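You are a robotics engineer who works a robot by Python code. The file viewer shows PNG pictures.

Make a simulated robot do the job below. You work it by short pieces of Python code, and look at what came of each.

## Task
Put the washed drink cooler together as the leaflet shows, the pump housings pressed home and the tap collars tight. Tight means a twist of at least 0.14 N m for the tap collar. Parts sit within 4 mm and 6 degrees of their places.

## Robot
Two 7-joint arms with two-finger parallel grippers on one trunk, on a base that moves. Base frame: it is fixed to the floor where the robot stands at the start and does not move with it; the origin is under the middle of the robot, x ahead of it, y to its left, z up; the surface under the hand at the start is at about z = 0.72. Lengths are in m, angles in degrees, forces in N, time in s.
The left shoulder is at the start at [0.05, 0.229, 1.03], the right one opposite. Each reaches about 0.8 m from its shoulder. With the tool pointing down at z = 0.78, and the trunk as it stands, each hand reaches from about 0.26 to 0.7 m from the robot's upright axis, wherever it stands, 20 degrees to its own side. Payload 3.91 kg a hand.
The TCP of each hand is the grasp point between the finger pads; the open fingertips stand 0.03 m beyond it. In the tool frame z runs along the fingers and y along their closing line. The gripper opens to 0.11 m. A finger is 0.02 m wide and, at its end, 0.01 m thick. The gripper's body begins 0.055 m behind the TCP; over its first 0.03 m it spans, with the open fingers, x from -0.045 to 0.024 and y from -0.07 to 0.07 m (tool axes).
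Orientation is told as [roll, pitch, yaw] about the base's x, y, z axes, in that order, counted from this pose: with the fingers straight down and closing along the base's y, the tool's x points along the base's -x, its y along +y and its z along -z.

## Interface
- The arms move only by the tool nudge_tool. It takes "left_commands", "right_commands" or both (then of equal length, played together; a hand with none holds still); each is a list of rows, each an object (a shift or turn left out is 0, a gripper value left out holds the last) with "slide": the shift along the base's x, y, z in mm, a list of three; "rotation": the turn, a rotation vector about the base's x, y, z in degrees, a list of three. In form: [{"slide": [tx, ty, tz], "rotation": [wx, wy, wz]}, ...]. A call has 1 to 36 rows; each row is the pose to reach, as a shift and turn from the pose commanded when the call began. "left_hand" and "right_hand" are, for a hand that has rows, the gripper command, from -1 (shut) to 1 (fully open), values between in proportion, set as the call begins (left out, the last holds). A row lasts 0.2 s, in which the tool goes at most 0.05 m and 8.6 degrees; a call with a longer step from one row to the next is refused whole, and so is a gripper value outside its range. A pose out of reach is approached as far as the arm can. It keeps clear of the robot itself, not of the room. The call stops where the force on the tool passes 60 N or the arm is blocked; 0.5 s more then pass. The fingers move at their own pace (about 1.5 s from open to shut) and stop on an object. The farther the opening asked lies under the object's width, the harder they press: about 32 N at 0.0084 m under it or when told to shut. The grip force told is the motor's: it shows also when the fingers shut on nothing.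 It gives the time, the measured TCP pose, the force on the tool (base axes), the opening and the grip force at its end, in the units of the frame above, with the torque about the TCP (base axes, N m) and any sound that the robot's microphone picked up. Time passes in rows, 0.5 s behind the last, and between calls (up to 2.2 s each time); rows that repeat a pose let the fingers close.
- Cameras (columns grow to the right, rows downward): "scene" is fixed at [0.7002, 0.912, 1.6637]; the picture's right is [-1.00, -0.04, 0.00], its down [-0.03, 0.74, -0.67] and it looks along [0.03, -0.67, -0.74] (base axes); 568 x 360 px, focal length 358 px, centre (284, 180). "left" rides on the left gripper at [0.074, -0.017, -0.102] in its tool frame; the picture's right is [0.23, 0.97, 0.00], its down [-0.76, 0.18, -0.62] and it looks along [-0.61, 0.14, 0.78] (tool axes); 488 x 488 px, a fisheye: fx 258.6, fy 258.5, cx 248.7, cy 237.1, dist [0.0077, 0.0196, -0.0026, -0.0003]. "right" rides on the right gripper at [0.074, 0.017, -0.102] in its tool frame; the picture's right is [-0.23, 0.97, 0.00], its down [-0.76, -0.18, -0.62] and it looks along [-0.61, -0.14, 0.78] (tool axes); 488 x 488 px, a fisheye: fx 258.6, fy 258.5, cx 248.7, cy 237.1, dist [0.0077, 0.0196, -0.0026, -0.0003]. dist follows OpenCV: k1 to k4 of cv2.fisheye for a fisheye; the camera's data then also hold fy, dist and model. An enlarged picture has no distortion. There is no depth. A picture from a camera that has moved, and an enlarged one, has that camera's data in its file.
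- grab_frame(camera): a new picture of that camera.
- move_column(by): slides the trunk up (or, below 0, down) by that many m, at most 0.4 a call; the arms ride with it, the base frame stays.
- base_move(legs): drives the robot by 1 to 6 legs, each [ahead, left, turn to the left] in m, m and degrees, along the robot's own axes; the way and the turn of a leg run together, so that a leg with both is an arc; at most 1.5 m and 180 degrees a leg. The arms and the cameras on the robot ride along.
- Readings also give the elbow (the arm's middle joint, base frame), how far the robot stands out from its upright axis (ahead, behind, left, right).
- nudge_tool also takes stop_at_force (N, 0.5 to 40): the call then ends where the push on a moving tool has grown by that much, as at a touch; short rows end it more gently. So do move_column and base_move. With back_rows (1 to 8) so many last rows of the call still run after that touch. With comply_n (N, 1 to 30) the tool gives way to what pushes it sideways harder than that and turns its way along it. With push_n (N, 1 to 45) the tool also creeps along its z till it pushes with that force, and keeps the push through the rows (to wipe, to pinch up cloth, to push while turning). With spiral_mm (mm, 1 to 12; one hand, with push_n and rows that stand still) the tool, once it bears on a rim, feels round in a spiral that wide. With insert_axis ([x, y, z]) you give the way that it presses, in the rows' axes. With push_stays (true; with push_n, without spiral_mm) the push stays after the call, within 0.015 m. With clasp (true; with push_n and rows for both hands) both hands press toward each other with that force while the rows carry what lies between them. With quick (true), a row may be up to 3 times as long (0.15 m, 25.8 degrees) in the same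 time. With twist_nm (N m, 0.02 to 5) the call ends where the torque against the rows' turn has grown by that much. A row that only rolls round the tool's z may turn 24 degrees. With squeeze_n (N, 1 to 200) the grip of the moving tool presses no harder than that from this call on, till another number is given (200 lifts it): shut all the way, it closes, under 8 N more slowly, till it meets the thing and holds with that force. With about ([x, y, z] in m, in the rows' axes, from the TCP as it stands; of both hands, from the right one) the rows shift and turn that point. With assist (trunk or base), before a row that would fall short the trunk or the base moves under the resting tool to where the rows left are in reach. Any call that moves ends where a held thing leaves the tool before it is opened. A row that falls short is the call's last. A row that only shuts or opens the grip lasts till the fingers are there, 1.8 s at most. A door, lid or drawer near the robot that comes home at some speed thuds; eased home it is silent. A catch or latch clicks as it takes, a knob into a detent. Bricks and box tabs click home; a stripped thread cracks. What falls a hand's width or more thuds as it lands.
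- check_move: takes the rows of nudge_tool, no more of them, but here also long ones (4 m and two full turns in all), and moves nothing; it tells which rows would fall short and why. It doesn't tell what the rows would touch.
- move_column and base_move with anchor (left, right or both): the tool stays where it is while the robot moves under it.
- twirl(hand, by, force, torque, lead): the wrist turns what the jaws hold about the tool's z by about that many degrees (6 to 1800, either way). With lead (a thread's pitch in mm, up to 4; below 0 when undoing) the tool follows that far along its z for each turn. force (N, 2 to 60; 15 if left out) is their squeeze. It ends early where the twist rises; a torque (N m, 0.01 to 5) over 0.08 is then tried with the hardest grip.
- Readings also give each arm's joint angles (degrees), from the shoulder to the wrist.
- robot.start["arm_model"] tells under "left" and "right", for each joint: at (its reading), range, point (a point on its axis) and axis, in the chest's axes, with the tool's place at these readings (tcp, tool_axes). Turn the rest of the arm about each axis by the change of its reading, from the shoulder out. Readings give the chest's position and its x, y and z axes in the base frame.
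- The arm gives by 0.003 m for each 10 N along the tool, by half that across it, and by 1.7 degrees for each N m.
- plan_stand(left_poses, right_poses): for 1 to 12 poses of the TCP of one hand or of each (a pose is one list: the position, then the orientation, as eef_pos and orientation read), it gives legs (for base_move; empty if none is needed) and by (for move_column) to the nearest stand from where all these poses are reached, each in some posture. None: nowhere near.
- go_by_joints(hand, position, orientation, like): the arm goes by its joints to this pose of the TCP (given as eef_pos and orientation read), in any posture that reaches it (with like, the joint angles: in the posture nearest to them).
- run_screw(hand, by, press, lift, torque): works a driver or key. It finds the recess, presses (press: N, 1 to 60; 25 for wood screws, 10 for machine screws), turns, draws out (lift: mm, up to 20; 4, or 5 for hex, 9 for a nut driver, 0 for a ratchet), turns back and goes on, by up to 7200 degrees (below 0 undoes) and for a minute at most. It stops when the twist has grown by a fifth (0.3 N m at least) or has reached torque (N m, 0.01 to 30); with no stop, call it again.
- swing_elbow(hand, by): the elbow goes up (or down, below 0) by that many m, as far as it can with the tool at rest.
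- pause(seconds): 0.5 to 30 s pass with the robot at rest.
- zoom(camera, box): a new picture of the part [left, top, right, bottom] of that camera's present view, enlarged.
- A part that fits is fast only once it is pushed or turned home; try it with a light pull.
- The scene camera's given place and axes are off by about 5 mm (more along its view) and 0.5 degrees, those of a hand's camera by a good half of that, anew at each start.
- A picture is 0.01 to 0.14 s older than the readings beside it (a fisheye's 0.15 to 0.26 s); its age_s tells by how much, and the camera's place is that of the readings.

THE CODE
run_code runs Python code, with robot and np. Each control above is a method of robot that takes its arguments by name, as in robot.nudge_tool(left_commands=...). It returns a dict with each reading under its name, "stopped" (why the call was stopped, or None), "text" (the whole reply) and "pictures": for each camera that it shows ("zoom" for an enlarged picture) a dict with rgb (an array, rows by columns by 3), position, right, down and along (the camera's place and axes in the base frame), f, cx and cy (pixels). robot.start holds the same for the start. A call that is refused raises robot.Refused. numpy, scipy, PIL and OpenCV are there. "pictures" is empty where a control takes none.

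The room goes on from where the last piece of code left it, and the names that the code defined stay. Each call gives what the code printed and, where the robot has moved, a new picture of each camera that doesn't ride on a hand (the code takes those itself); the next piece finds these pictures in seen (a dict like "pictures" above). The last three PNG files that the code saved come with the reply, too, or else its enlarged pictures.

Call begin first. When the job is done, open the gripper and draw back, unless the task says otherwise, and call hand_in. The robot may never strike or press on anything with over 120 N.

Request:
begin()

```text
The code runs in /workdir/runs/start0.
t: 0.0
left_eef_pos: [0.5295, 0.1647, 0.9822]
left_orientation: [0.0, -0.1, 0.0]
left_contact_force: [-1.5, -0.3, -0.3]
left_moment: [-0.01, -0.01, 0.01]
left_gripper_width: 0.11
left_grip_force: 0.1
left_joint angles: [91.6, 27.2, -65.2, 76.4, 85.1, -115.2, 48.4]
left_elbow: [0.3339, 0.3555, 1.0451]
right_eef_pos: [0.3769, -0.1764, 1.0074]
right_orientation: [0.1, 0.0, 0.0]
right_contact_force: [-0.5, 0.7, 0.0]
right_moment: [-0.04, 0.01, 0.01]
right_gripper_width: 0.1097
right_grip_force: 0.1
right_joint angles: [96.2, 43.6, -64.5, 112.7, -73.1, 115.2, -106.0]
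right_elbow: [0.2854, -0.429, 1.065]
trunk travel left (down, up): [-0.25, 0.253]
robot x, y, heading: [-0.0053, 0.0017, -0.3]
stands out: [0.577, 0.295, 0.428, 0.498]
chest position: [-0.0011, -0.0008, 1.0294]
chest axes: [[1.0, 0.0, 0.0], [0.0, 1.0, 0.0], [0.0, 0.0, 1.0]]
at 0 s; pictures: scene
```

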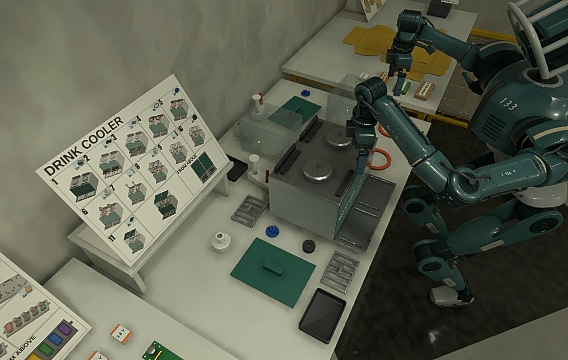

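```python
from PIL import Image
import cv2
def save(p,name):
    Image.fromarray(p['rgb']).save(name)
r=robot.zoom(camera='scene',box=[30,65,240,275])
print(r['text'])
print(r['pictures']['zoom']['rgb'].shape)
save(r['pictures']['zoom'],'a.png')
r=robot.zoom(camera='scene',box=[200,170,400,350]); save(r['pictures']['zoom'],'b.png')
r=robot.zoom(camera='scene',box=[220,70,420,230]); save(r['pictures']['zoom'],'c.png')
print(robot.start.keys())
print(robot.start['arm_model'])
```

```text
1.71 times; it has an f, cx and cy of its own
(360, 568, 3)
dict_keys(['stopped', 'text', 't', 'left_eef_pos', 'left_orientation', 'left_contact_force', 'left_moment', 'left_gripper_width', 'left_grip_force', 'left_joint angles', 'left_elbow', 'right_eef_pos', 'right_orientation', 'right_contact_force', 'right_moment', 'right_gripper_width', 'right_grip_force', 'right_joint angles', 'right_elbow', 'trunk travel left (down, up)', 'robot x, y, heading', 'stands out', 'chest position', 'chest axes', 'pictures', 'arm_model'])
{'left': {'at': [91.62, 27.22, -65.18, 76.39, 85.12, -115.17, 48.41], 'range': [[-66.0, 170.0], [-23.0, 147.0], [-147.0, 147.0], [2.0, 144.0], [-164.0, 164.0], [-115.0, 115.0], [-172.0, 172.0]], 'point': [[0.05, 0.1646, 0.0], [0.05, 0.229, 0.0], [0.1327, 0.2715, 0.0023], [0.3336, 0.3546, 0.0164], [0.4067, 0.3024, 0.0557], [0.5293, 0.1643, 0.1425], [0.5293, 0.1643, 0.0875]], 'axis': [[0.0, -1.0, 0.0], [-0.0283, 0.0, 0.9996], [-0.8889, -0.4574, -0.0252], [0.2176, -0.3733, -0.9018], [-0.6009, 0.6768, -0.4252], [-0.7478, -0.6639, 0.0], [0.0001, 0.0, 1.0]], 'slides': [False, False, False, False, False, False, False], 'tcp': [0.5293, 0.1643, -0.0475], 'tool_axes': [[-1.0, -0.0002, 0.0001], [-0.0002, 1.0, 0.0], [-0.0001, 0.0, -1.0]]}, 'right': {'at': [96.2, 43.57, -64.53, 112.72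, -73.06, 115.16, -105.99], 'range': [[-66.0, 170.0], [-23.0, 147.0], [-147.0, 147.0], [2.0, 144.0], [-164.0, 164.0], [-115.0, 115.0], [-172.0, 172.0]], 'point': [[0.05, -0.1646, 0.0], [0.05, -0.229, 0.0], [0.117, -0.2931, 0.0073], [0.2847, -0.4296, 0.0341], [0.3264, -0.3538, 0.0803], [0.3773, -0.1764, 0.1673], [0.3773, -0.1763, 0.1123]], 'axis': [[0.0, -1.0, 0.0], [0.1079, 0.0, -0.9942], [0.7203, -0.6892, 0.0782], [-0.3922, -0.3116, 0.8655], [0.2495, 0.8696, 0.4262], [-0.9612, 0.2757, 0.0003], [0.0, 0.0011, -1.0]], 'slides': [False, False, False, False, False, False, False], 'tcp': [0.3773, -0.1762, -0.0227], 'tool_axes': [[-1.0, 0.0002, 0.0], [0.0002, 1.0, 0.0011], [0.0, 0.0011, -1.0]]}}
at 0 s; pictures: a.png, b.png, c.png
```

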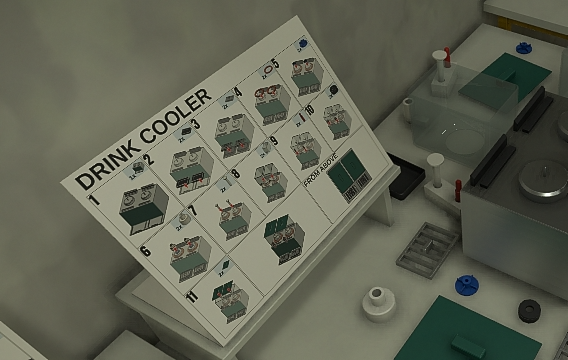

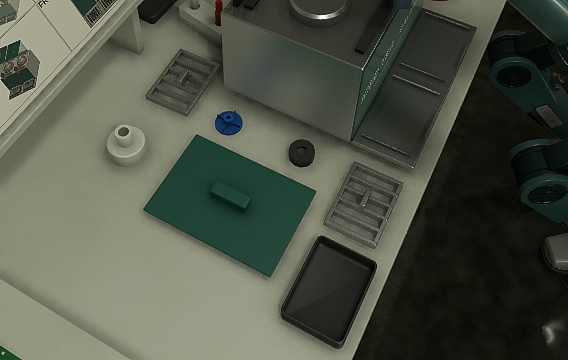

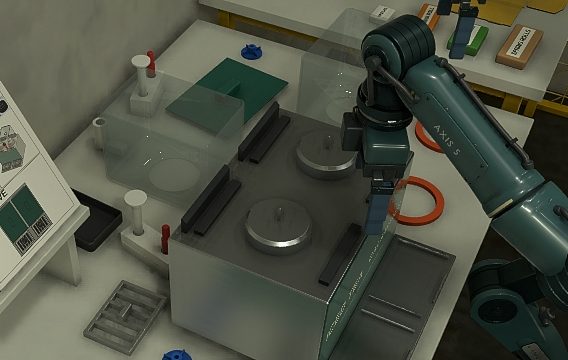

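```python
def zm(cam,box,name=None,scale=1):
    r=robot.zoom(camera=cam,box=box)
    p=r['pictures']['zoom']
    if name:
        im=Image.fromarray(p['rgb'])
        if scale!=1: im=im.resize((int(im.width*scale),int(im.height*scale)),Image.LANCZOS)
        im.save(name)
    return p
def mosaic(ims,n,name=None):
    rows=[]
    ims=list(ims)
    while len(ims)%n: ims.append(np.zeros_like(ims[0]))
    for i in range(0,len(ims),n):
        rows.append(np.hstack(ims[i:i+n]))
    m=np.vstack(rows)
    if name: Image.fromarray(m).save(name)
    return m
def zc(cam,c,w,h): return zm(cam,[c[0]-w/2,c[1]-h/2,c[0]+w/2,c[1]+h/2])
a=[zc('scene',c,94,60)['rgb'] for c in [(92,172),(140,136),(175,112),(110,212)]]
mosaic(a,2,'a.png')
a=[zc('scene',c,94,60)['rgb'] for c in [(152,180),(190,140),(140,228),(195,175)]]
mosaic(a,2,'b.png')
```

```text
at 0 s; pictures: a.png, b.png
```

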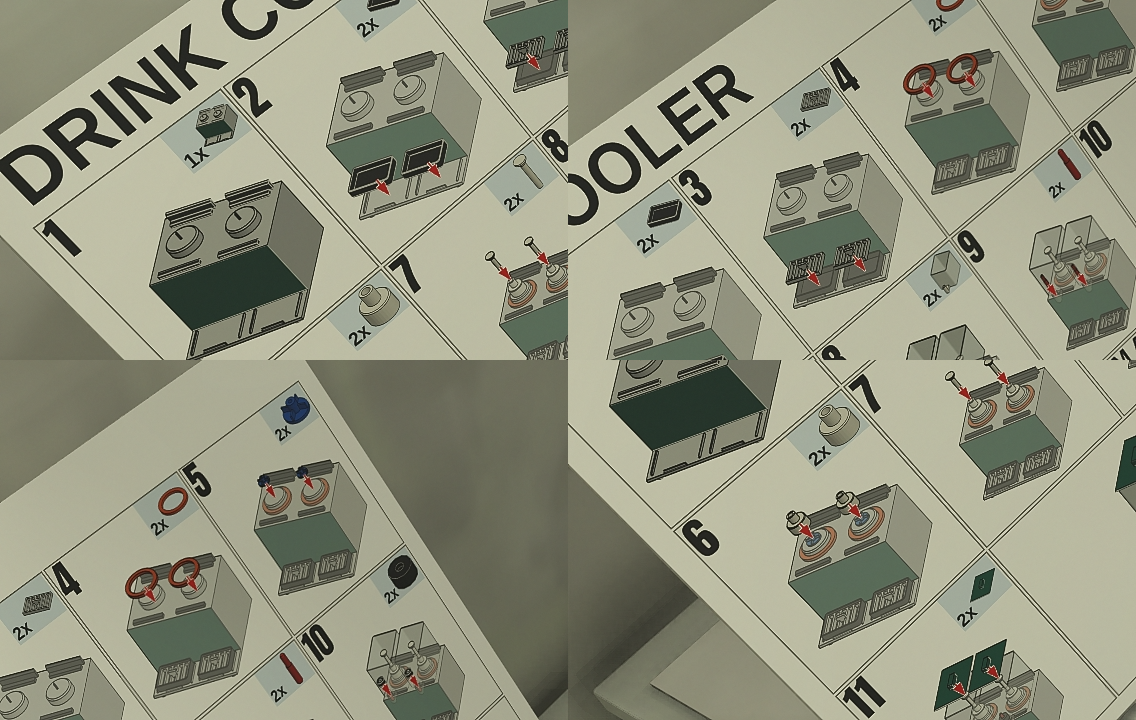

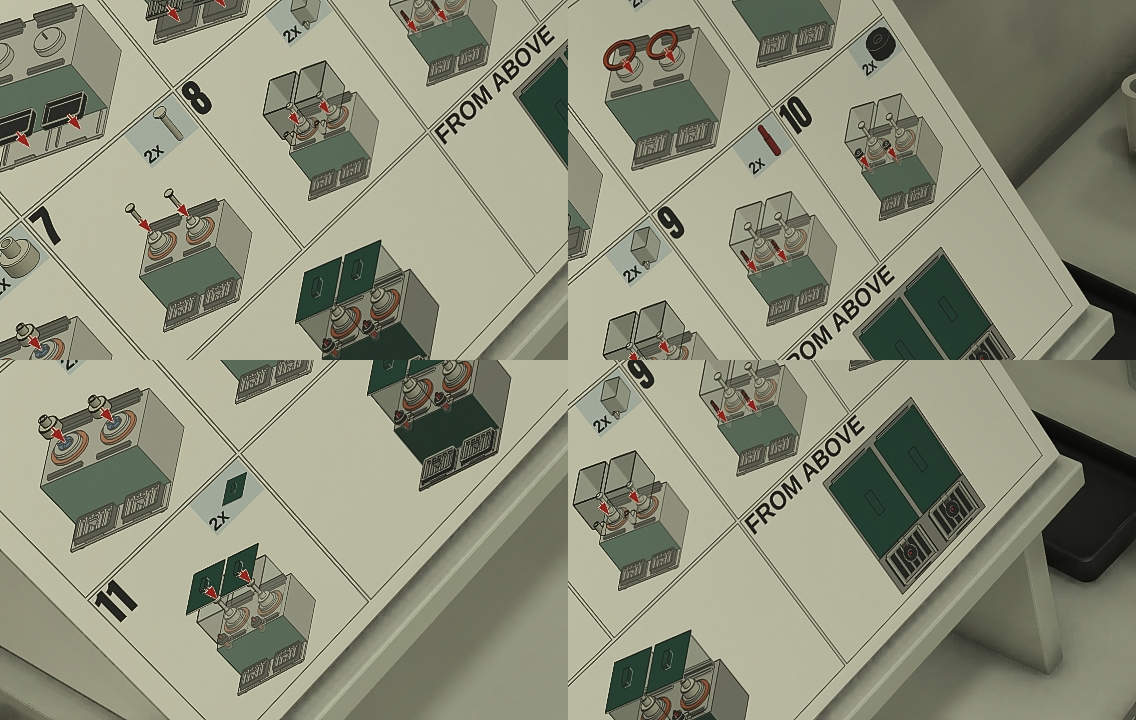

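```python
def gf(cam):
    return robot.grab_frame(camera=cam)['pictures'][cam]
L=gf('left');R=gf('right')
print({k:v for k,v in L.items() if k!='rgb'})
print({k:v for k,v in R.items() if k!='rgb'})
Image.fromarray(L['rgb']).resize((976,976),Image.LANCZOS).save('a.png')
Image.fromarray(R['rgb']).resize((976,976),Image.LANCZOS).save('b.png')
```

```text
{'position': array([0.4556, 0.1474, 1.0854]), 'right': array([-2.270e-01,  9.739e-01,  4.000e-04]), 'down': array([0.7615, 0.1772, 0.6235]), 'along': array([ 0.6071,  0.1419, -0.7819]), 'f': 258.6, 'cx': 248.7, 'cy': 237.1, 'fy': 258.5, 'dist': array([ 0.0077,  0.0196, -0.0026, -0.0003]), 'model': 'fisheye', 'age_s': 0.217}
{'position': array([ 0.3051, -0.1573,  1.1094]), 'right': array([0.2278, 0.9737, 0.0011]), 'down': array([ 0.762 , -0.179 ,  0.6223]), 'along': array([ 0.6062, -0.1409, -0.7827]), 'f': 258.6, 'cx': 248.7, 'cy': 237.1, 'fy': 258.5, 'dist': array([ 0.0077,  0.0196, -0.0026, -0.0003]), 'model': 'fisheye', 'age_s': 0.158}
at 0 s; pictures: a.png, b.png
```

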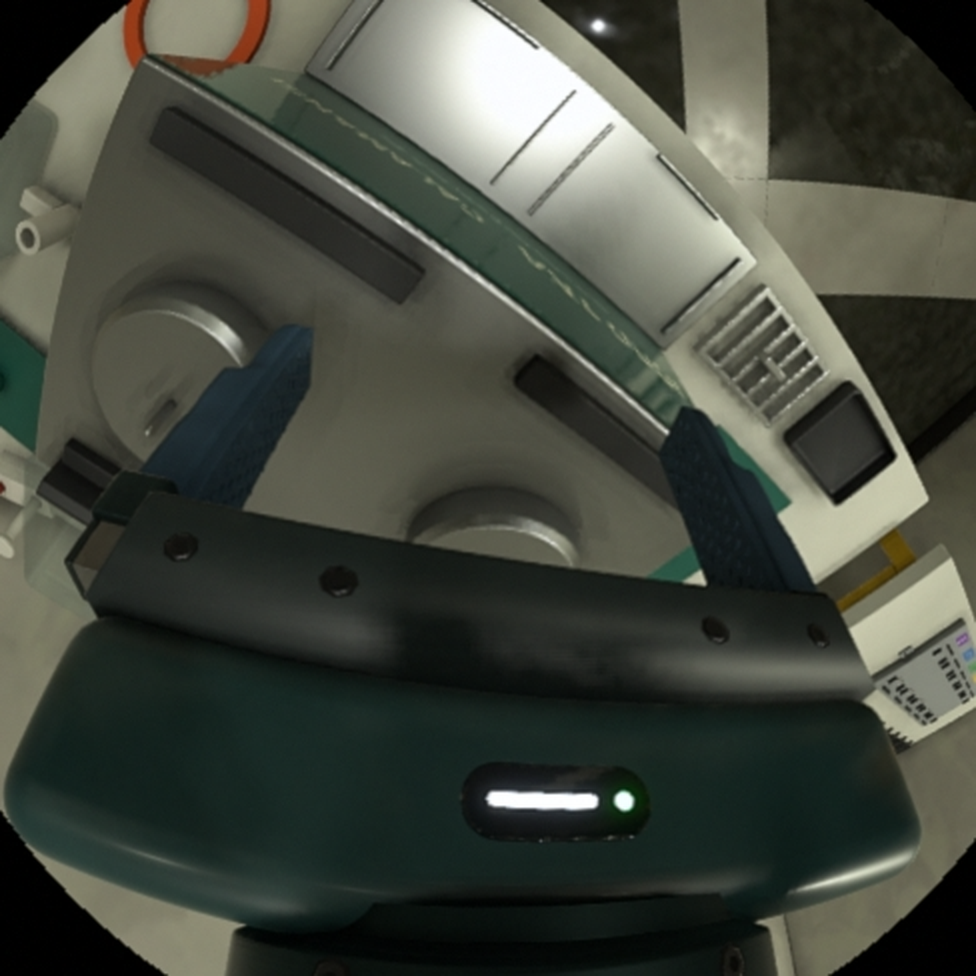

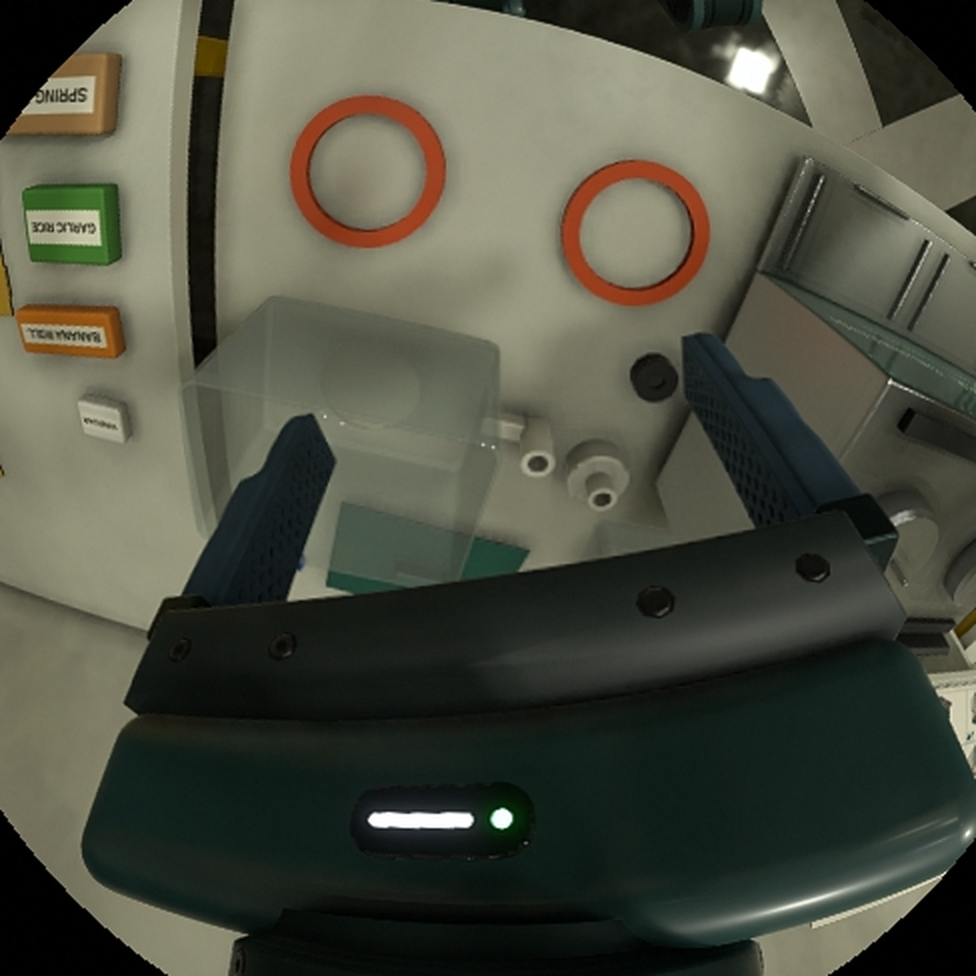

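```python
lib = r'''
import numpy as np, cv2
from PIL import Image, ImageDraw
from scipy.spatial.transform import Rotation as Rot
np.set_printoptions(precision=4,suppress=True,linewidth=160)
def camR(p): return np.array([p['right'],p['down'],p['along']],float)
def proj(p,X):
    X=np.asarray(X,float); sh=X.shape[:-1]
    c=(X.reshape(-1,3)-np.asarray(p['position']))@camR(p).T
    if p.get('model')=='fisheye':
        r=np.hypot(c[:,0],c[:,1])+1e-12; th=np.arctan2(r,c[:,2]); k=p['dist']
        td=th*(1+k[0]*th**2+k[1]*th**4+k[2]*th**6+k[3]*th**8)
        u=p['cx']+p['f']*td*c[:,0]/r; v=p['cy']+p['fy']*td*c[:,1]/r
    else:
        z=np.where(c[:,2]>1e-6,c[:,2],1e-6)
        u=p['cx']+p['f']*c[:,0]/z; v=p['cy']+p.get('fy',p['f'])*c[:,1]/z
    return np.stack([u,v],-1).reshape(sh+(2,))
def ray(p,uv):
    uv=np.asarray(uv,float); sh=uv.shape[:-1]; uv=uv.reshape(-1,2)
    x=(uv[:,0]-p['cx'])/p['f']; y=(uv[:,1]-p['cy'])/p.get('fy',p['f'])
    if p.get('model')=='fisheye':
        td=np.hypot(x,y)+1e-12; th=td.copy(); k=p['dist']
        for i in range(10):
            f=th*(1+k[0]*th**2+k[1]*th**4+k[2]*th**6+k[3]*th**8)-td
            d=1+3*k[0]*th**2+5*k[1]*th**4+7*k[2]*th**6+9*k[3]*th**8
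            th=th-f/d
        c=np.stack([np.sin(th)*x/td,np.sin(th)*y/td,np.cos(th)],-1)
    else:
        c=np.stack([x,y,np.ones_like(x)],-1); c/=np.linalg.norm(c,axis=1)[:,None]
    return (c@np.linalg.inv(camR(p)).T).reshape(sh+(3,))
def onz(p,uv,z):
    d=ray(p,uv); o=np.asarray(p['position'])
    t=(z-o[2])/d[...,2]
    return o+d*t[...,None]
def tri(obs):
    A=np.zeros((3,3));b=np.zeros(3)
    for p,uv in obs:
        d=ray(p,uv); M=np.eye(3)-np.outer(d,d); A+=M; b+=M@p['position']
    X=np.linalg.solve(A,b)
    return X,[np.round(proj(p,X)-np.array(uv),1) for p,uv in obs]
def ortho(p,z,xr,yr,res=0.001,grid=0.05,name=None,gain=1.0):
    # picture up = +x, left = +y
    xs=np.arange(xr[1],xr[0],-res); ys=np.arange(yr[1],yr[0],-res)
    X,Y=np.meshgrid(xs,ys,indexing='ij')
    uv=proj(p,np.stack([X,Y,np.full_like(X,z)],-1)).astype(np.float32)
    im=cv2.remap(p['rgb'],uv[...,0],uv[...,1],cv2.INTER_CUBIC)
    if gain!=1: im=np.clip(im*gain,0,255).astype(np.uint8)
    if grid:
        im=im.copy()
        for x in np.arange(np.ceil(xr[0]/grid)*grid,xr[1],grid):
            r=int(round((xr[1]-x)/res)); cv2.putText(im,'%.2f'%x,(2,r-2),0,0.4,(255,255,0),1)
            for y in np.arange(np.ceil(yr[0]/grid)*grid,yr[1],grid):
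                c=int(round((yr[1]-y)/res)); cv2.drawMarker(im,(c,r),(0,255,255),cv2.MARKER_CROSS,5,1)
        for y in np.arange(np.ceil(yr[0]/grid)*grid,yr[1],grid):
            c=int(round((yr[1]-y)/res)); cv2.putText(im,'%.2f'%y,(c-14,12),0,0.35,(255,255,0),1)
    if name: Image.fromarray(im).save(name)
    return im
R0=np.diag([-1.,1.,-1.])
def ori2R(o): return Rot.from_euler('xyz',o,degrees=True).as_matrix()@R0
def R2ori(R): return Rot.from_matrix(R@R0.T).as_euler('xyz',degrees=True)
'''
open('lib.py','w').write(lib); exec(lib)
S0=gf('scene')
print({k:v for k,v in S0.items() if k!='rgb'})
ortho(S0,0.72,(0.1,1.2),(-0.55,0.8),0.00125,0.1,'a.png',1.3)
z=zm('right',[200,50,400,250]); print({k:v for k,v in z.items() if k!='rgb'},z['rgb'].shape); save(z,'b.png')
```

```text
{'position': array([0.7002, 0.912 , 1.6637]), 'right': array([-0.9992, -0.0397,  0.    ]), 'down': array([-0.0293,  0.7383, -0.6738]), 'along': array([ 0.0267, -0.6733, -0.7389]), 'f': 357.8, 'cx': 284.0, 'cy': 180.0, 'age_s': 0.029}
{'position': array([ 0.3051, -0.1573,  1.1094]), 'right': array([0.2278, 0.9737, 0.0011]), 'down': array([ 0.762 , -0.179 ,  0.6223]), 'along': array([ 0.6062, -0.1409, -0.7827]), 'f': 458.5, 'cx': 109.7, 'cy': 462.1, 'age_s': 0.158} (488, 488, 3)
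at 0 s; pictures: a.png, b.png
```

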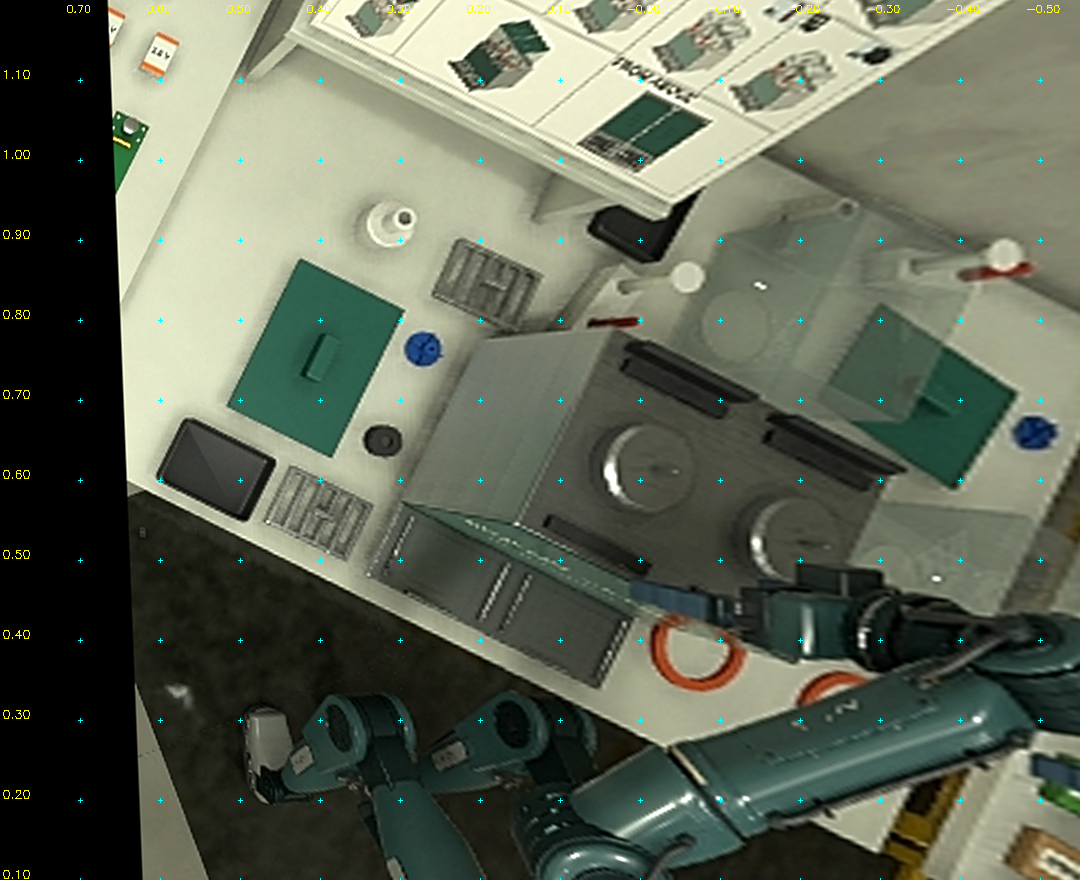

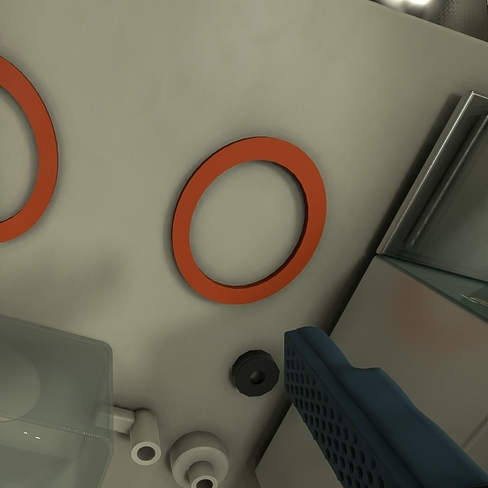

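```python
print(tri([(R,(318,116)),(S0,(379,159.5))]))
print(tri([(L,(383/1,180)),(S0,(340,273))]))  # rough grid
print(tri([(L,(420,220)),(S0,(323,315))]))  # tray
print(tri([(L,(73,28)),(R,(446,190))]))  # cooler top front right corner
print(tri([(L,(153,36)),(R,(379,135))]))  # cooler bottom front right corner
for h,p in (('left',[0.5,0.3,1.15]),):
    print(robot.check_move(left_commands=[{'slide':[0,0,150]}],right_commands=[{'slide':[0,0,150]}])['text'])
```

```text
(array([ 0.392 , -0.069 ,  0.7238]), [array([ 2. , -7.1]), array([-2.8, -1.3])])
(array([0.5632, 0.4072, 0.7209]), [array([ 1.9, -2.1]), array([-1.6, -0.7])])
(array([0.6149, 0.533 , 0.7236]), [array([ 1.1, -1.1]), array([-1.2, -0.5])])
(array([0.4436, 0.0216, 0.9104]), [array([-1.1,  1.8]), array([ 0.5, -1.3])])
(array([0.441 , 0.0204, 0.7365]), [array([-0.5,  0.7]), array([ 0.2, -0.6])])
every row is in reach
at 0 s; pictures: scene
```

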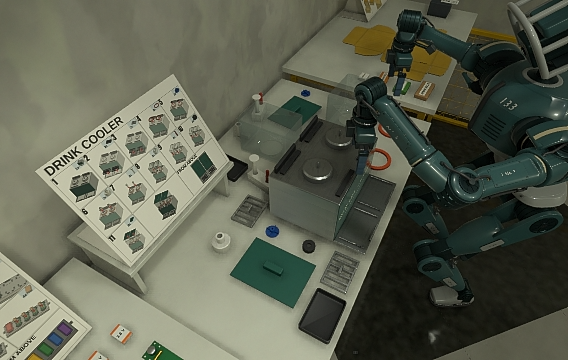

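```python
lib2 = r'''
ST={'r':robot.start}
LOG=[]
def upd(r):
    if 'left_eef_pos' in r: ST['r']=r
    LOG.append({k:v for k,v in r.items() if k!='pictures'})
    return r
def pos(h): return np.array(ST['r'][h+'_eef_pos'],float)
def ori(h): return np.array(ST['r'][h+'_orientation'],float)
def Rm(h): return ori2R(ori(h))
def brief(h=None,r=None):
    r=r or ST['r']
    for hh in ([h] if h else ['left','right']):
        print(hh,'pos',np.array(r[hh+'_eef_pos']),'ori',r[hh+'_orientation'],'F',r[hh+'_contact_force'],'M',r[hh+'_moment'],'w',r[hh+'_gripper_width'],'g',r[hh+'_grip_force'])
    extra=[l for l in r['text'].split('\n') if l and not l.startswith(('t:','left_','right_','trunk travel','robot x','stands out','chest ','at '))]
    if r.get('stopped') or extra: print('  stopped:',r.get('stopped'),'|',' / '.join(extra))
def mkrows(dp,rv,step=45.,astep=8.,n=None,hold=0):
    dp=np.asarray(dp,float); rv=np.asarray(rv,float)
    if n is None: n=int(max(1,np.ceil(np.linalg.norm(dp)/step),np.ceil(np.linalg.norm(rv)/astep)))
    rows=[{'slide':[float(x) for x in dp*(i+1)/n],'rotation':[float(x) for x in rv*(i+1)/n]} for i in range(n)]
    return rows+[rows[-1]]*hold
def nudge(h,rows,grip=None,**kw):
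    a={h+'_commands':rows}
    if grip is not None: a[h+'_hand']=float(grip)
    r=robot.nudge_tool(**a,**kw)
    return upd(r)
def rel(h,dp=(0,0,0),rv=(0,0,0),step=40.,astep=7.,hold=0,grip=None,show=True,**kw):
    rows=mkrows(dp,rv,step,astep,hold=hold)
    if len(rows)>36: rows=mkrows(dp,rv,n=36-hold,hold=hold)
    r=nudge(h,rows,grip,**kw)
    if show: brief(h)
    return r
def delta(h,P=None,O=None):
    dp=np.zeros(3) if P is None else (np.asarray(P,float)-pos(h))*1000
    if O is None: rv=np.zeros(3)
    else:
        Rt=ori2R(O) if np.shape(O)==(3,) else O
        rv=Rot.from_matrix(Rt@Rm(h).T).as_rotvec(degrees=True)
    return dp,rv
def go(h,P=None,O=None,**kw):
    dp,rv=delta(h,P,O)
    return rel(h,dp,rv,**kw)
def chk(h,P=None,O=None):
    dp,rv=delta(h,P,O)
    rows=mkrows(dp,rv)
    if len(rows)>36: rows=mkrows(dp,rv,n=36)
    t=robot.check_move(**{h+'_commands':rows})['text']; print(h,'check:',t); return t
def gw(w): return float(np.clip(2*w/0.11-1,-1,1))
def grip(h,w,**kw):
    r=nudge(h,[{'slide':[0,0,0]}],gw(w),**kw); brief(h); return r
def col(by,**kw):
    r=upd(robot.move_column(by=by,**kw)); return r
def base(legs,**kw):
    r=upd(robot.base_move(legs=legs,**kw)); print(r['robot x, y, heading'],r['stopped'],r['stands out']); return r
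def wait(s=0.5): return upd(robot.pause(seconds=s))
def big(p,name,s=2):
    im=Image.fromarray(p['rgb']); im.resize((int(im.width*s),int(im.height*s)),Image.LANCZOS).save(name)
'''
open('lib2.py','w').write(lib2); exec(lib2)
r=col(0.2); print(r['text'])
L=gf('left');R=gf('right'); big(L,'a.png'); big(R,'b.png')
```

```text
t: 2.9
left_eef_pos: [0.5295, 0.1642, 1.1817]
left_orientation: [0.0, -0.1, 0.0]
left_contact_force: [-0.5, 0.7, 0.8]
left_moment: [-0.01, 0.0, -0.01]
left_gripper_width: 0.11
left_grip_force: 0.2
left_joint angles: [91.8, 27.2, -65.3, 76.3, 85.3, -115.2, 48.4]
left_elbow: [0.3344, 0.3556, 1.2455]
right_eef_pos: [0.3771, -0.1768, 1.2067]
right_orientation: [0.1, 0.0, 0.0]
right_contact_force: [0.6, -0.3, 0.1]
right_moment: [-0.03, 0.03, -0.03]
right_gripper_width: 0.1097
right_grip_force: 0.0
right_joint angles: [96.2, 43.5, -64.4, 112.7, -73.0, 115.3, -106.0]
right_elbow: [0.2848, -0.4291, 1.2617]
trunk travel left (down, up): [-0.45, 0.053]
robot x, y, heading: [-0.0053, 0.0017, -0.3]
stands out: [0.577, 0.295, 0.428, 0.498]
chest position: [-0.0006, 0.0004, 1.2298]
chest axes: [[1.0, 0.0, 0.0], [0.0, 1.0, 0.0], [0.0, 0.0, 1.0]]
at 3 s; pictures: scene, a.png, b.png
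```

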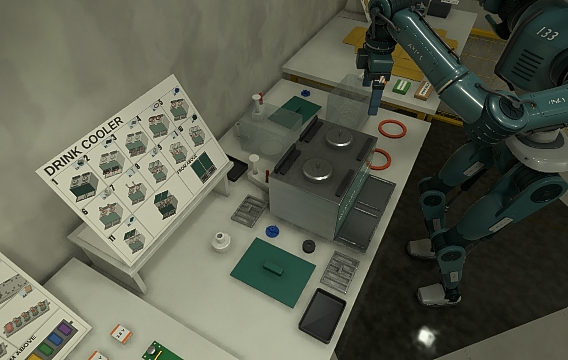

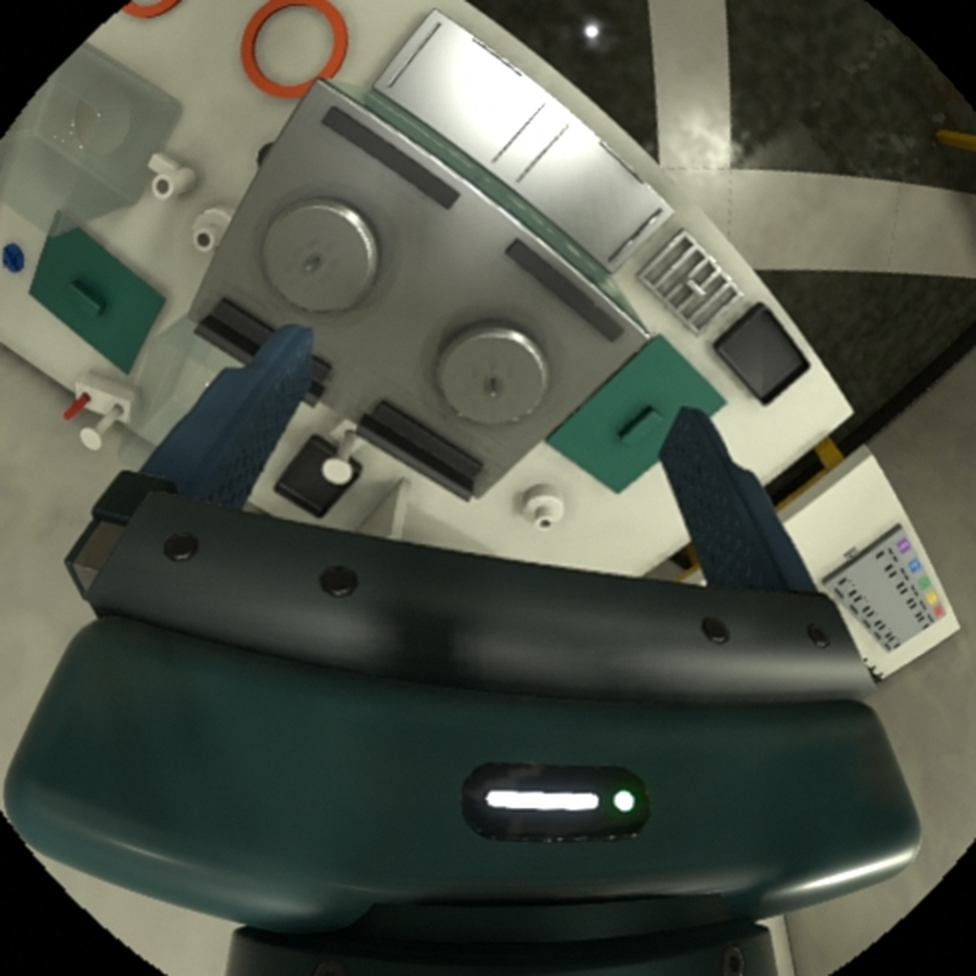

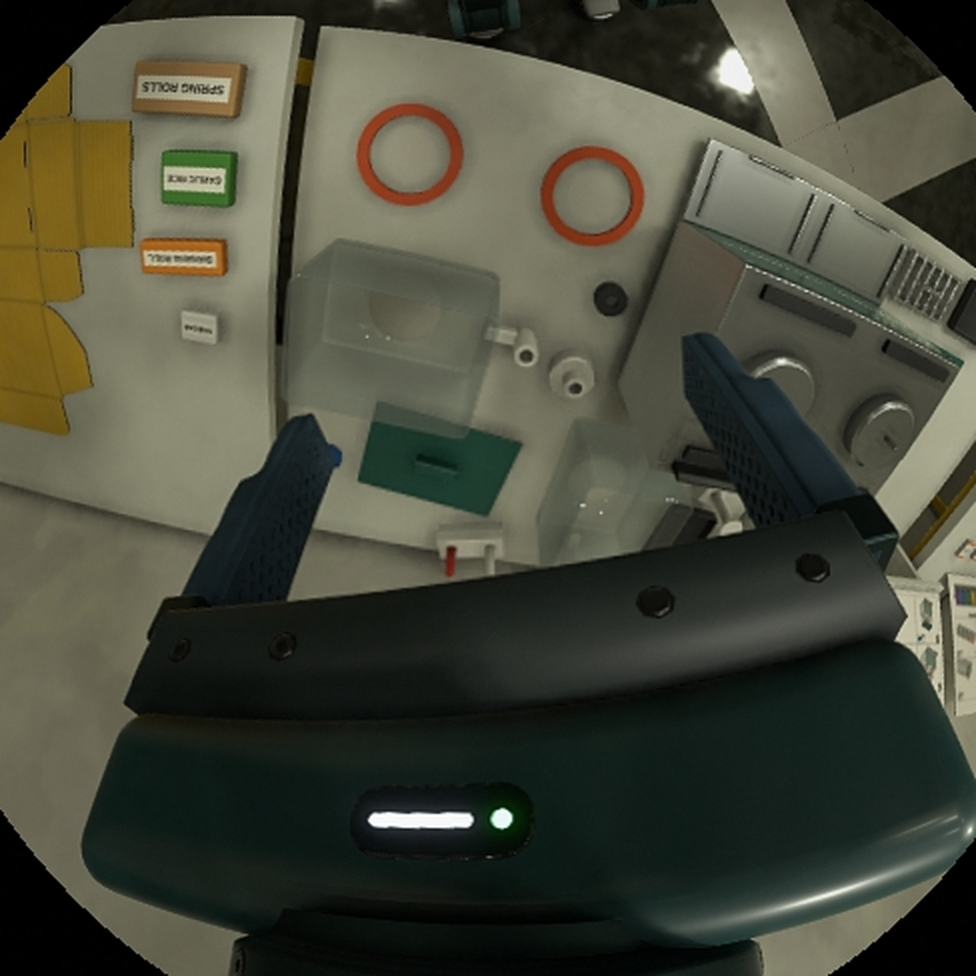

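```python
SURV=[('L0',L),('R0',R)]
r=base([[0,0,-25.5]]); print(r['text'])
L=gf('left');R=gf('right'); big(L,'a.png'); big(R,'b.png'); SURV+=[('L1',L),('R1',R)]
```

```text
[0.0001, -0.0004, -25.8] None [0.577, 0.295, 0.428, 0.498]
t: 4.7
left_eef_pos: [0.5471, -0.0803, 1.1828]
left_orientation: [0.0, -0.1, -25.6]
left_contact_force: [-0.7, -0.7, -1.4]
left_moment: [0.03, 0.03, 0.0]
left_gripper_width: 0.11
left_grip_force: 0.0
left_joint angles: [91.9, 27.1, -65.3, 76.2, 85.2, -115.2, 48.4]
left_elbow: [0.4556, 0.1741, 1.2477]
right_eef_pos: [0.2646, -0.3214, 1.2074]
right_orientation: [0.1, 0.0, -25.6]
right_contact_force: [0.4, -0.9, 0.3]
right_moment: [-0.03, -0.03, 0.0]
right_gripper_width: 0.1097
right_grip_force: 0.1
right_joint angles: [96.2, 43.5, -64.4, 112.6, -73.0, 115.3, -106.0]
right_elbow: [0.0704, -0.5114, 1.2627]
trunk travel left (down, up): [-0.449, 0.054]
robot x, y, heading: [0.0001, -0.0004, -25.8]
stands out: [0.577, 0.295, 0.428, 0.498]
chest position: [-0.0004, 0.0007, 1.2299]
chest axes: [[0.9014, -0.4329, 0.0], [0.4329, 0.9014, -0.0004], [0.0002, 0.0003, 1.0]]
at 5 s; pictures: scene, a.png, b.png
```

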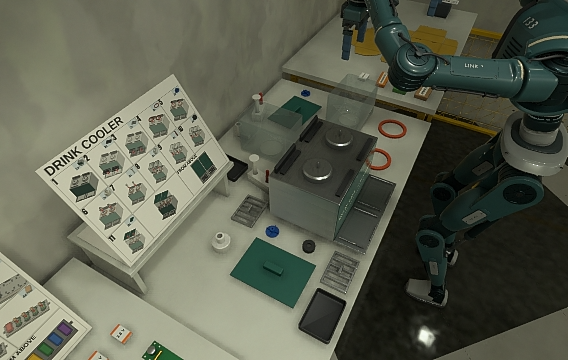

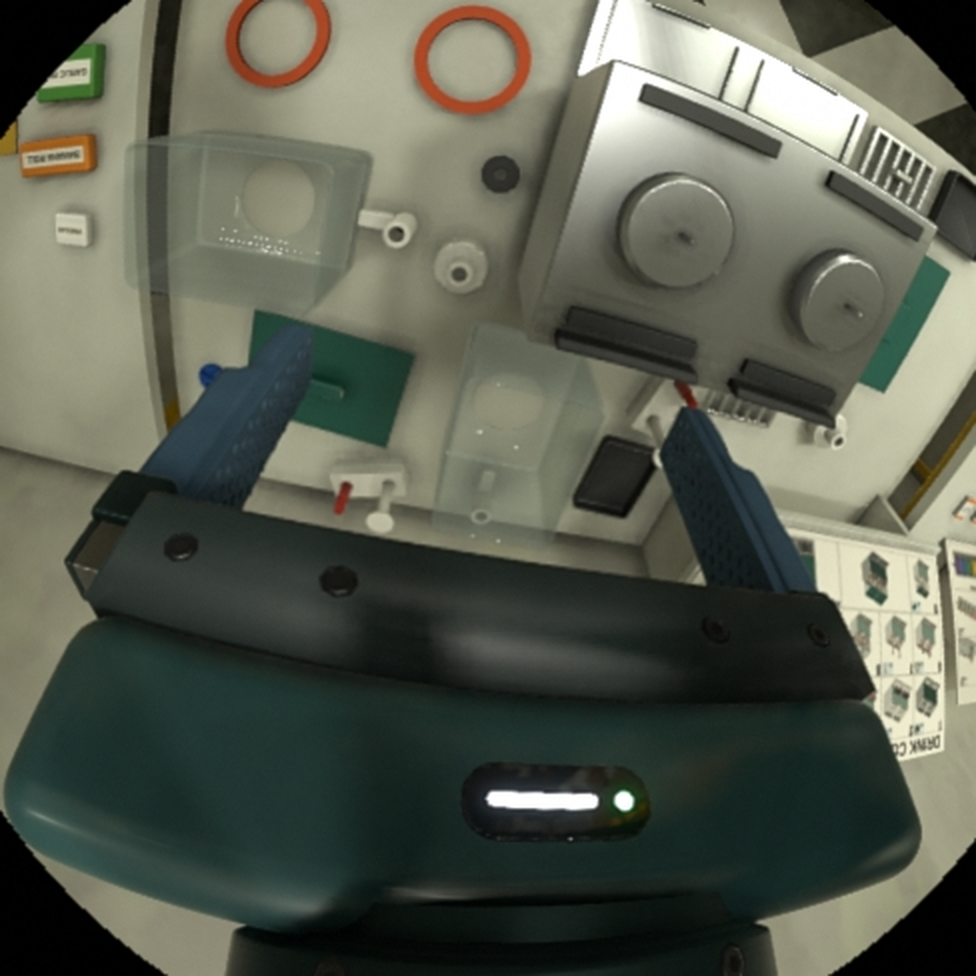

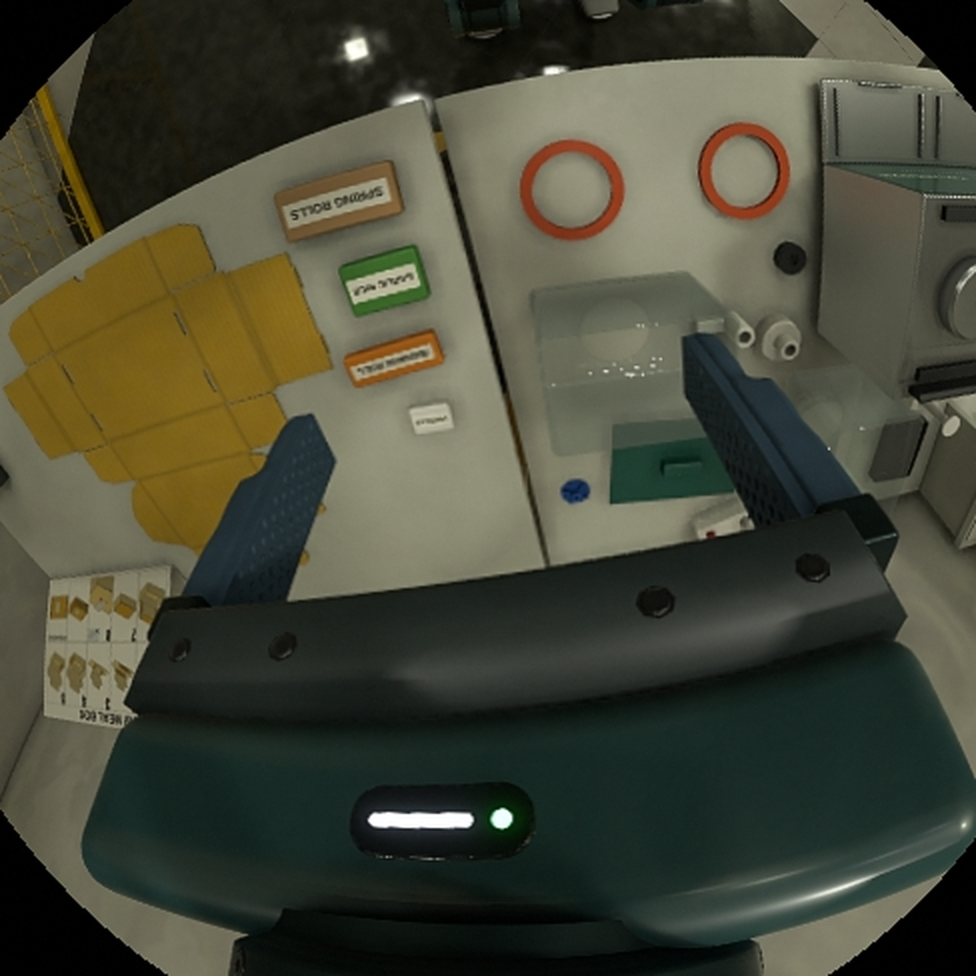

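```python
lib3 = r'''
TY=-25.8
RT=Rot.from_euler('z',TY,degrees=True).as_matrix()   # table -> base
def toT(v): return np.asarray(v,float)@RT
def toB(v): return np.asarray(v,float)@RT.T
def picT(p):
    q=dict(p)
    for k in ('position','right','down','along'): q[k]=toT(p[k])
    return q
def pos(h): return toT(ST['r'][h+'_eef_pos'])
def Rm(h): return RT.T@ori2R(ST['r'][h+'_orientation'])
def ori(h): return R2ori(Rm(h))
def frc(h): return toT(ST['r'][h+'_contact_force'])
def mom(h): return toT(ST['r'][h+'_moment'])
def wid(h): return ST['r'][h+'_gripper_width']
def extra(r): return [l for l in r['text'].split('\n') if l and not l.startswith(('t:','left_','right_','trunk travel','robot x','stands out','chest ','at '))]
def brief(h=None):
    r=ST['r']
    for hh in ([h] if h else ['left','right']):
        print(hh[0].upper(),'pos',pos(hh),'ori',np.round(ori(hh),1),'F',np.round(frc(hh),1),'M',np.round(mom(hh),2),'w',r[hh+'_gripper_width'],'g',r[hh+'_grip_force'])
    e=extra(r)
    if r.get('stopped') or e: print('   stopped:',r.get('stopped'),'|',' / '.join(e))
def rowsB(rows):
    return [{k:[float(x) for x in toB(v)] for k,v in row.items()} for row in rows]
def nudge(h,rows,grip=None,**kw):
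    a={h+'_commands':rowsB(rows)}
    if grip is not None: a[h+'_hand']=float(grip)
    for k in ('about','insert_axis'):
        if k in kw: kw[k]=[float(x) for x in toB(kw[k])]
    r=robot.nudge_tool(**a,**kw)
    return upd(r)
def chk(h,P=None,O=None):
    dp,rv=delta(h,P,O)
    rows=mkrows(dp,rv)
    if len(rows)>36: rows=mkrows(dp,rv,n=36)
    t=robot.check_move(**{h+'_commands':rowsB(rows)})['text']; print(h,'check:',t); return t
def rob():
    x,y,hd=ST['r']['robot x, y, heading']; p=toT([x,y,0]); return np.array([p[0],p[1],hd-TY])
def status():
    r=ST['r']; brief(); print('robot',rob(),'chest z',r['chest position'][2],'travel',r['trunk travel left (down, up)'],'t',r['t'])
    for h in ('left','right'): print(h,'q',r[h+'_joint angles'],'elbow',toT(r[h+'_elbow']))
def base(legs,**kw):
    r=upd(robot.base_move(legs=[[float(x) for x in l] for l in legs],**kw)); print('robot',rob(),r['stopped'],extra(r)); return r
def baseto(u,v,hd=0,**kw):
    a=rob(); d=np.array([u-a[0],v-a[1]]); t=np.radians(a[2])
    loc=[d[0]*np.cos(t)+d[1]*np.sin(t),-d[0]*np.sin(t)+d[1]*np.cos(t)]
    legs=[]
    if abs(hd-a[2])<1.5: legs=[[loc[0],loc[1],hd-a[2]]]
    else:
        if np.hypot(*loc)>0.003: legs.append([loc[0],loc[1],0])
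        legs.append([0,0,hd-a[2]])
    return base(legs,**kw)
def poseB(P,O):
    Rt=ori2R(O) if np.shape(O)==(3,) else O
    return [float(x) for x in toB(P)],[float(x) for x in R2ori(RT@Rt)]
def gbj(h,P,O,like=None):
    p,o=poseB(P,O); kw={} if like is None else {'like':[float(x) for x in like]}
    r=upd(robot.go_by_joints(hand=h,position=p,orientation=o,**kw)); brief(h); return r
def plan(h,poses):
    r=robot.plan_stand(**{h+'_poses':[sum(poseB(P,O),[]) for P,O in poses]}); print(r['text']); return r
CAL={}
def fix(p,cam):
    q=picT(p); q['cam']=cam
    q['raw']={k:q[k].copy() for k in ('position','right','down','along')}
    if cam in ('left','right'): q['tcp']=pos(cam); q['Rt']=Rm(cam)
    return recal(q)
def recal(q):
    c=CAL.get(q['cam'])
    if c is not None:
        Rc=np.array([q['raw'][k] for k in ('right','down','along')])
        q['position']=q['raw']['position']+Rc.T@c[:3]
        Rn=Rot.from_rotvec(c[3:6]).as_matrix()@Rc
        q['right'],q['down'],q['along']=Rn
    return q
def gf(cam): return fix(robot.grab_frame(camera=cam)['pictures'][cam],cam)
def zm(cam,box,name=None,scale=1):
    p=fix(robot.zoom(camera=cam,box=[float(b) for b in box])['pictures']['zoom'],cam)
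    if name: big(p,name,scale)
    return p
'''
open('lib3.py','w').write(lib3); exec(lib3)
SV={n:picT(p) for n,p in SURV}; SV['S']=picT(seen['scene'])
status()
a=ortho(SV['L1'],0.72,(0.2,1.05),(-0.25,0.9),0.001,0.05,'a.png')
a=ortho(SV['S'],0.72,(0.2,1.1),(-0.25,1.0),0.001,0.05,'b.png',1.3)
a=ortho(SV['L0'],0.91,(0.3,0.75),(0.15,0.6),0.0005,0.05,'c.png')
```

```text
L pos [0.5275 0.1658 1.1828] ori [ 0.  -0.1  0.2] F [-0.3 -0.9 -1.4] M [0.01 0.04 0.  ] w 0.11 g 0.0
R pos [ 0.3781 -0.1742  1.2074] ori [0.1 0.  0.2] F [ 0.8 -0.6  0.3] M [-0.01 -0.04  0.  ] w 0.1097 g 0.1
robot [ 0.0003 -0.0003  0.    ] chest z 1.2299 travel [-0.449, 0.054] t 4.7
left q [91.9, 27.1, -65.3, 76.2, 85.2, -115.2, 48.4] elbow [0.3344 0.355  1.2477]
right q [96.2, 43.5, -64.4, 112.6, -73.0, 115.3, -106.0] elbow [ 0.286  -0.4298  1.2627]
at 5 s; pictures: a.png, b.png, c.png
```

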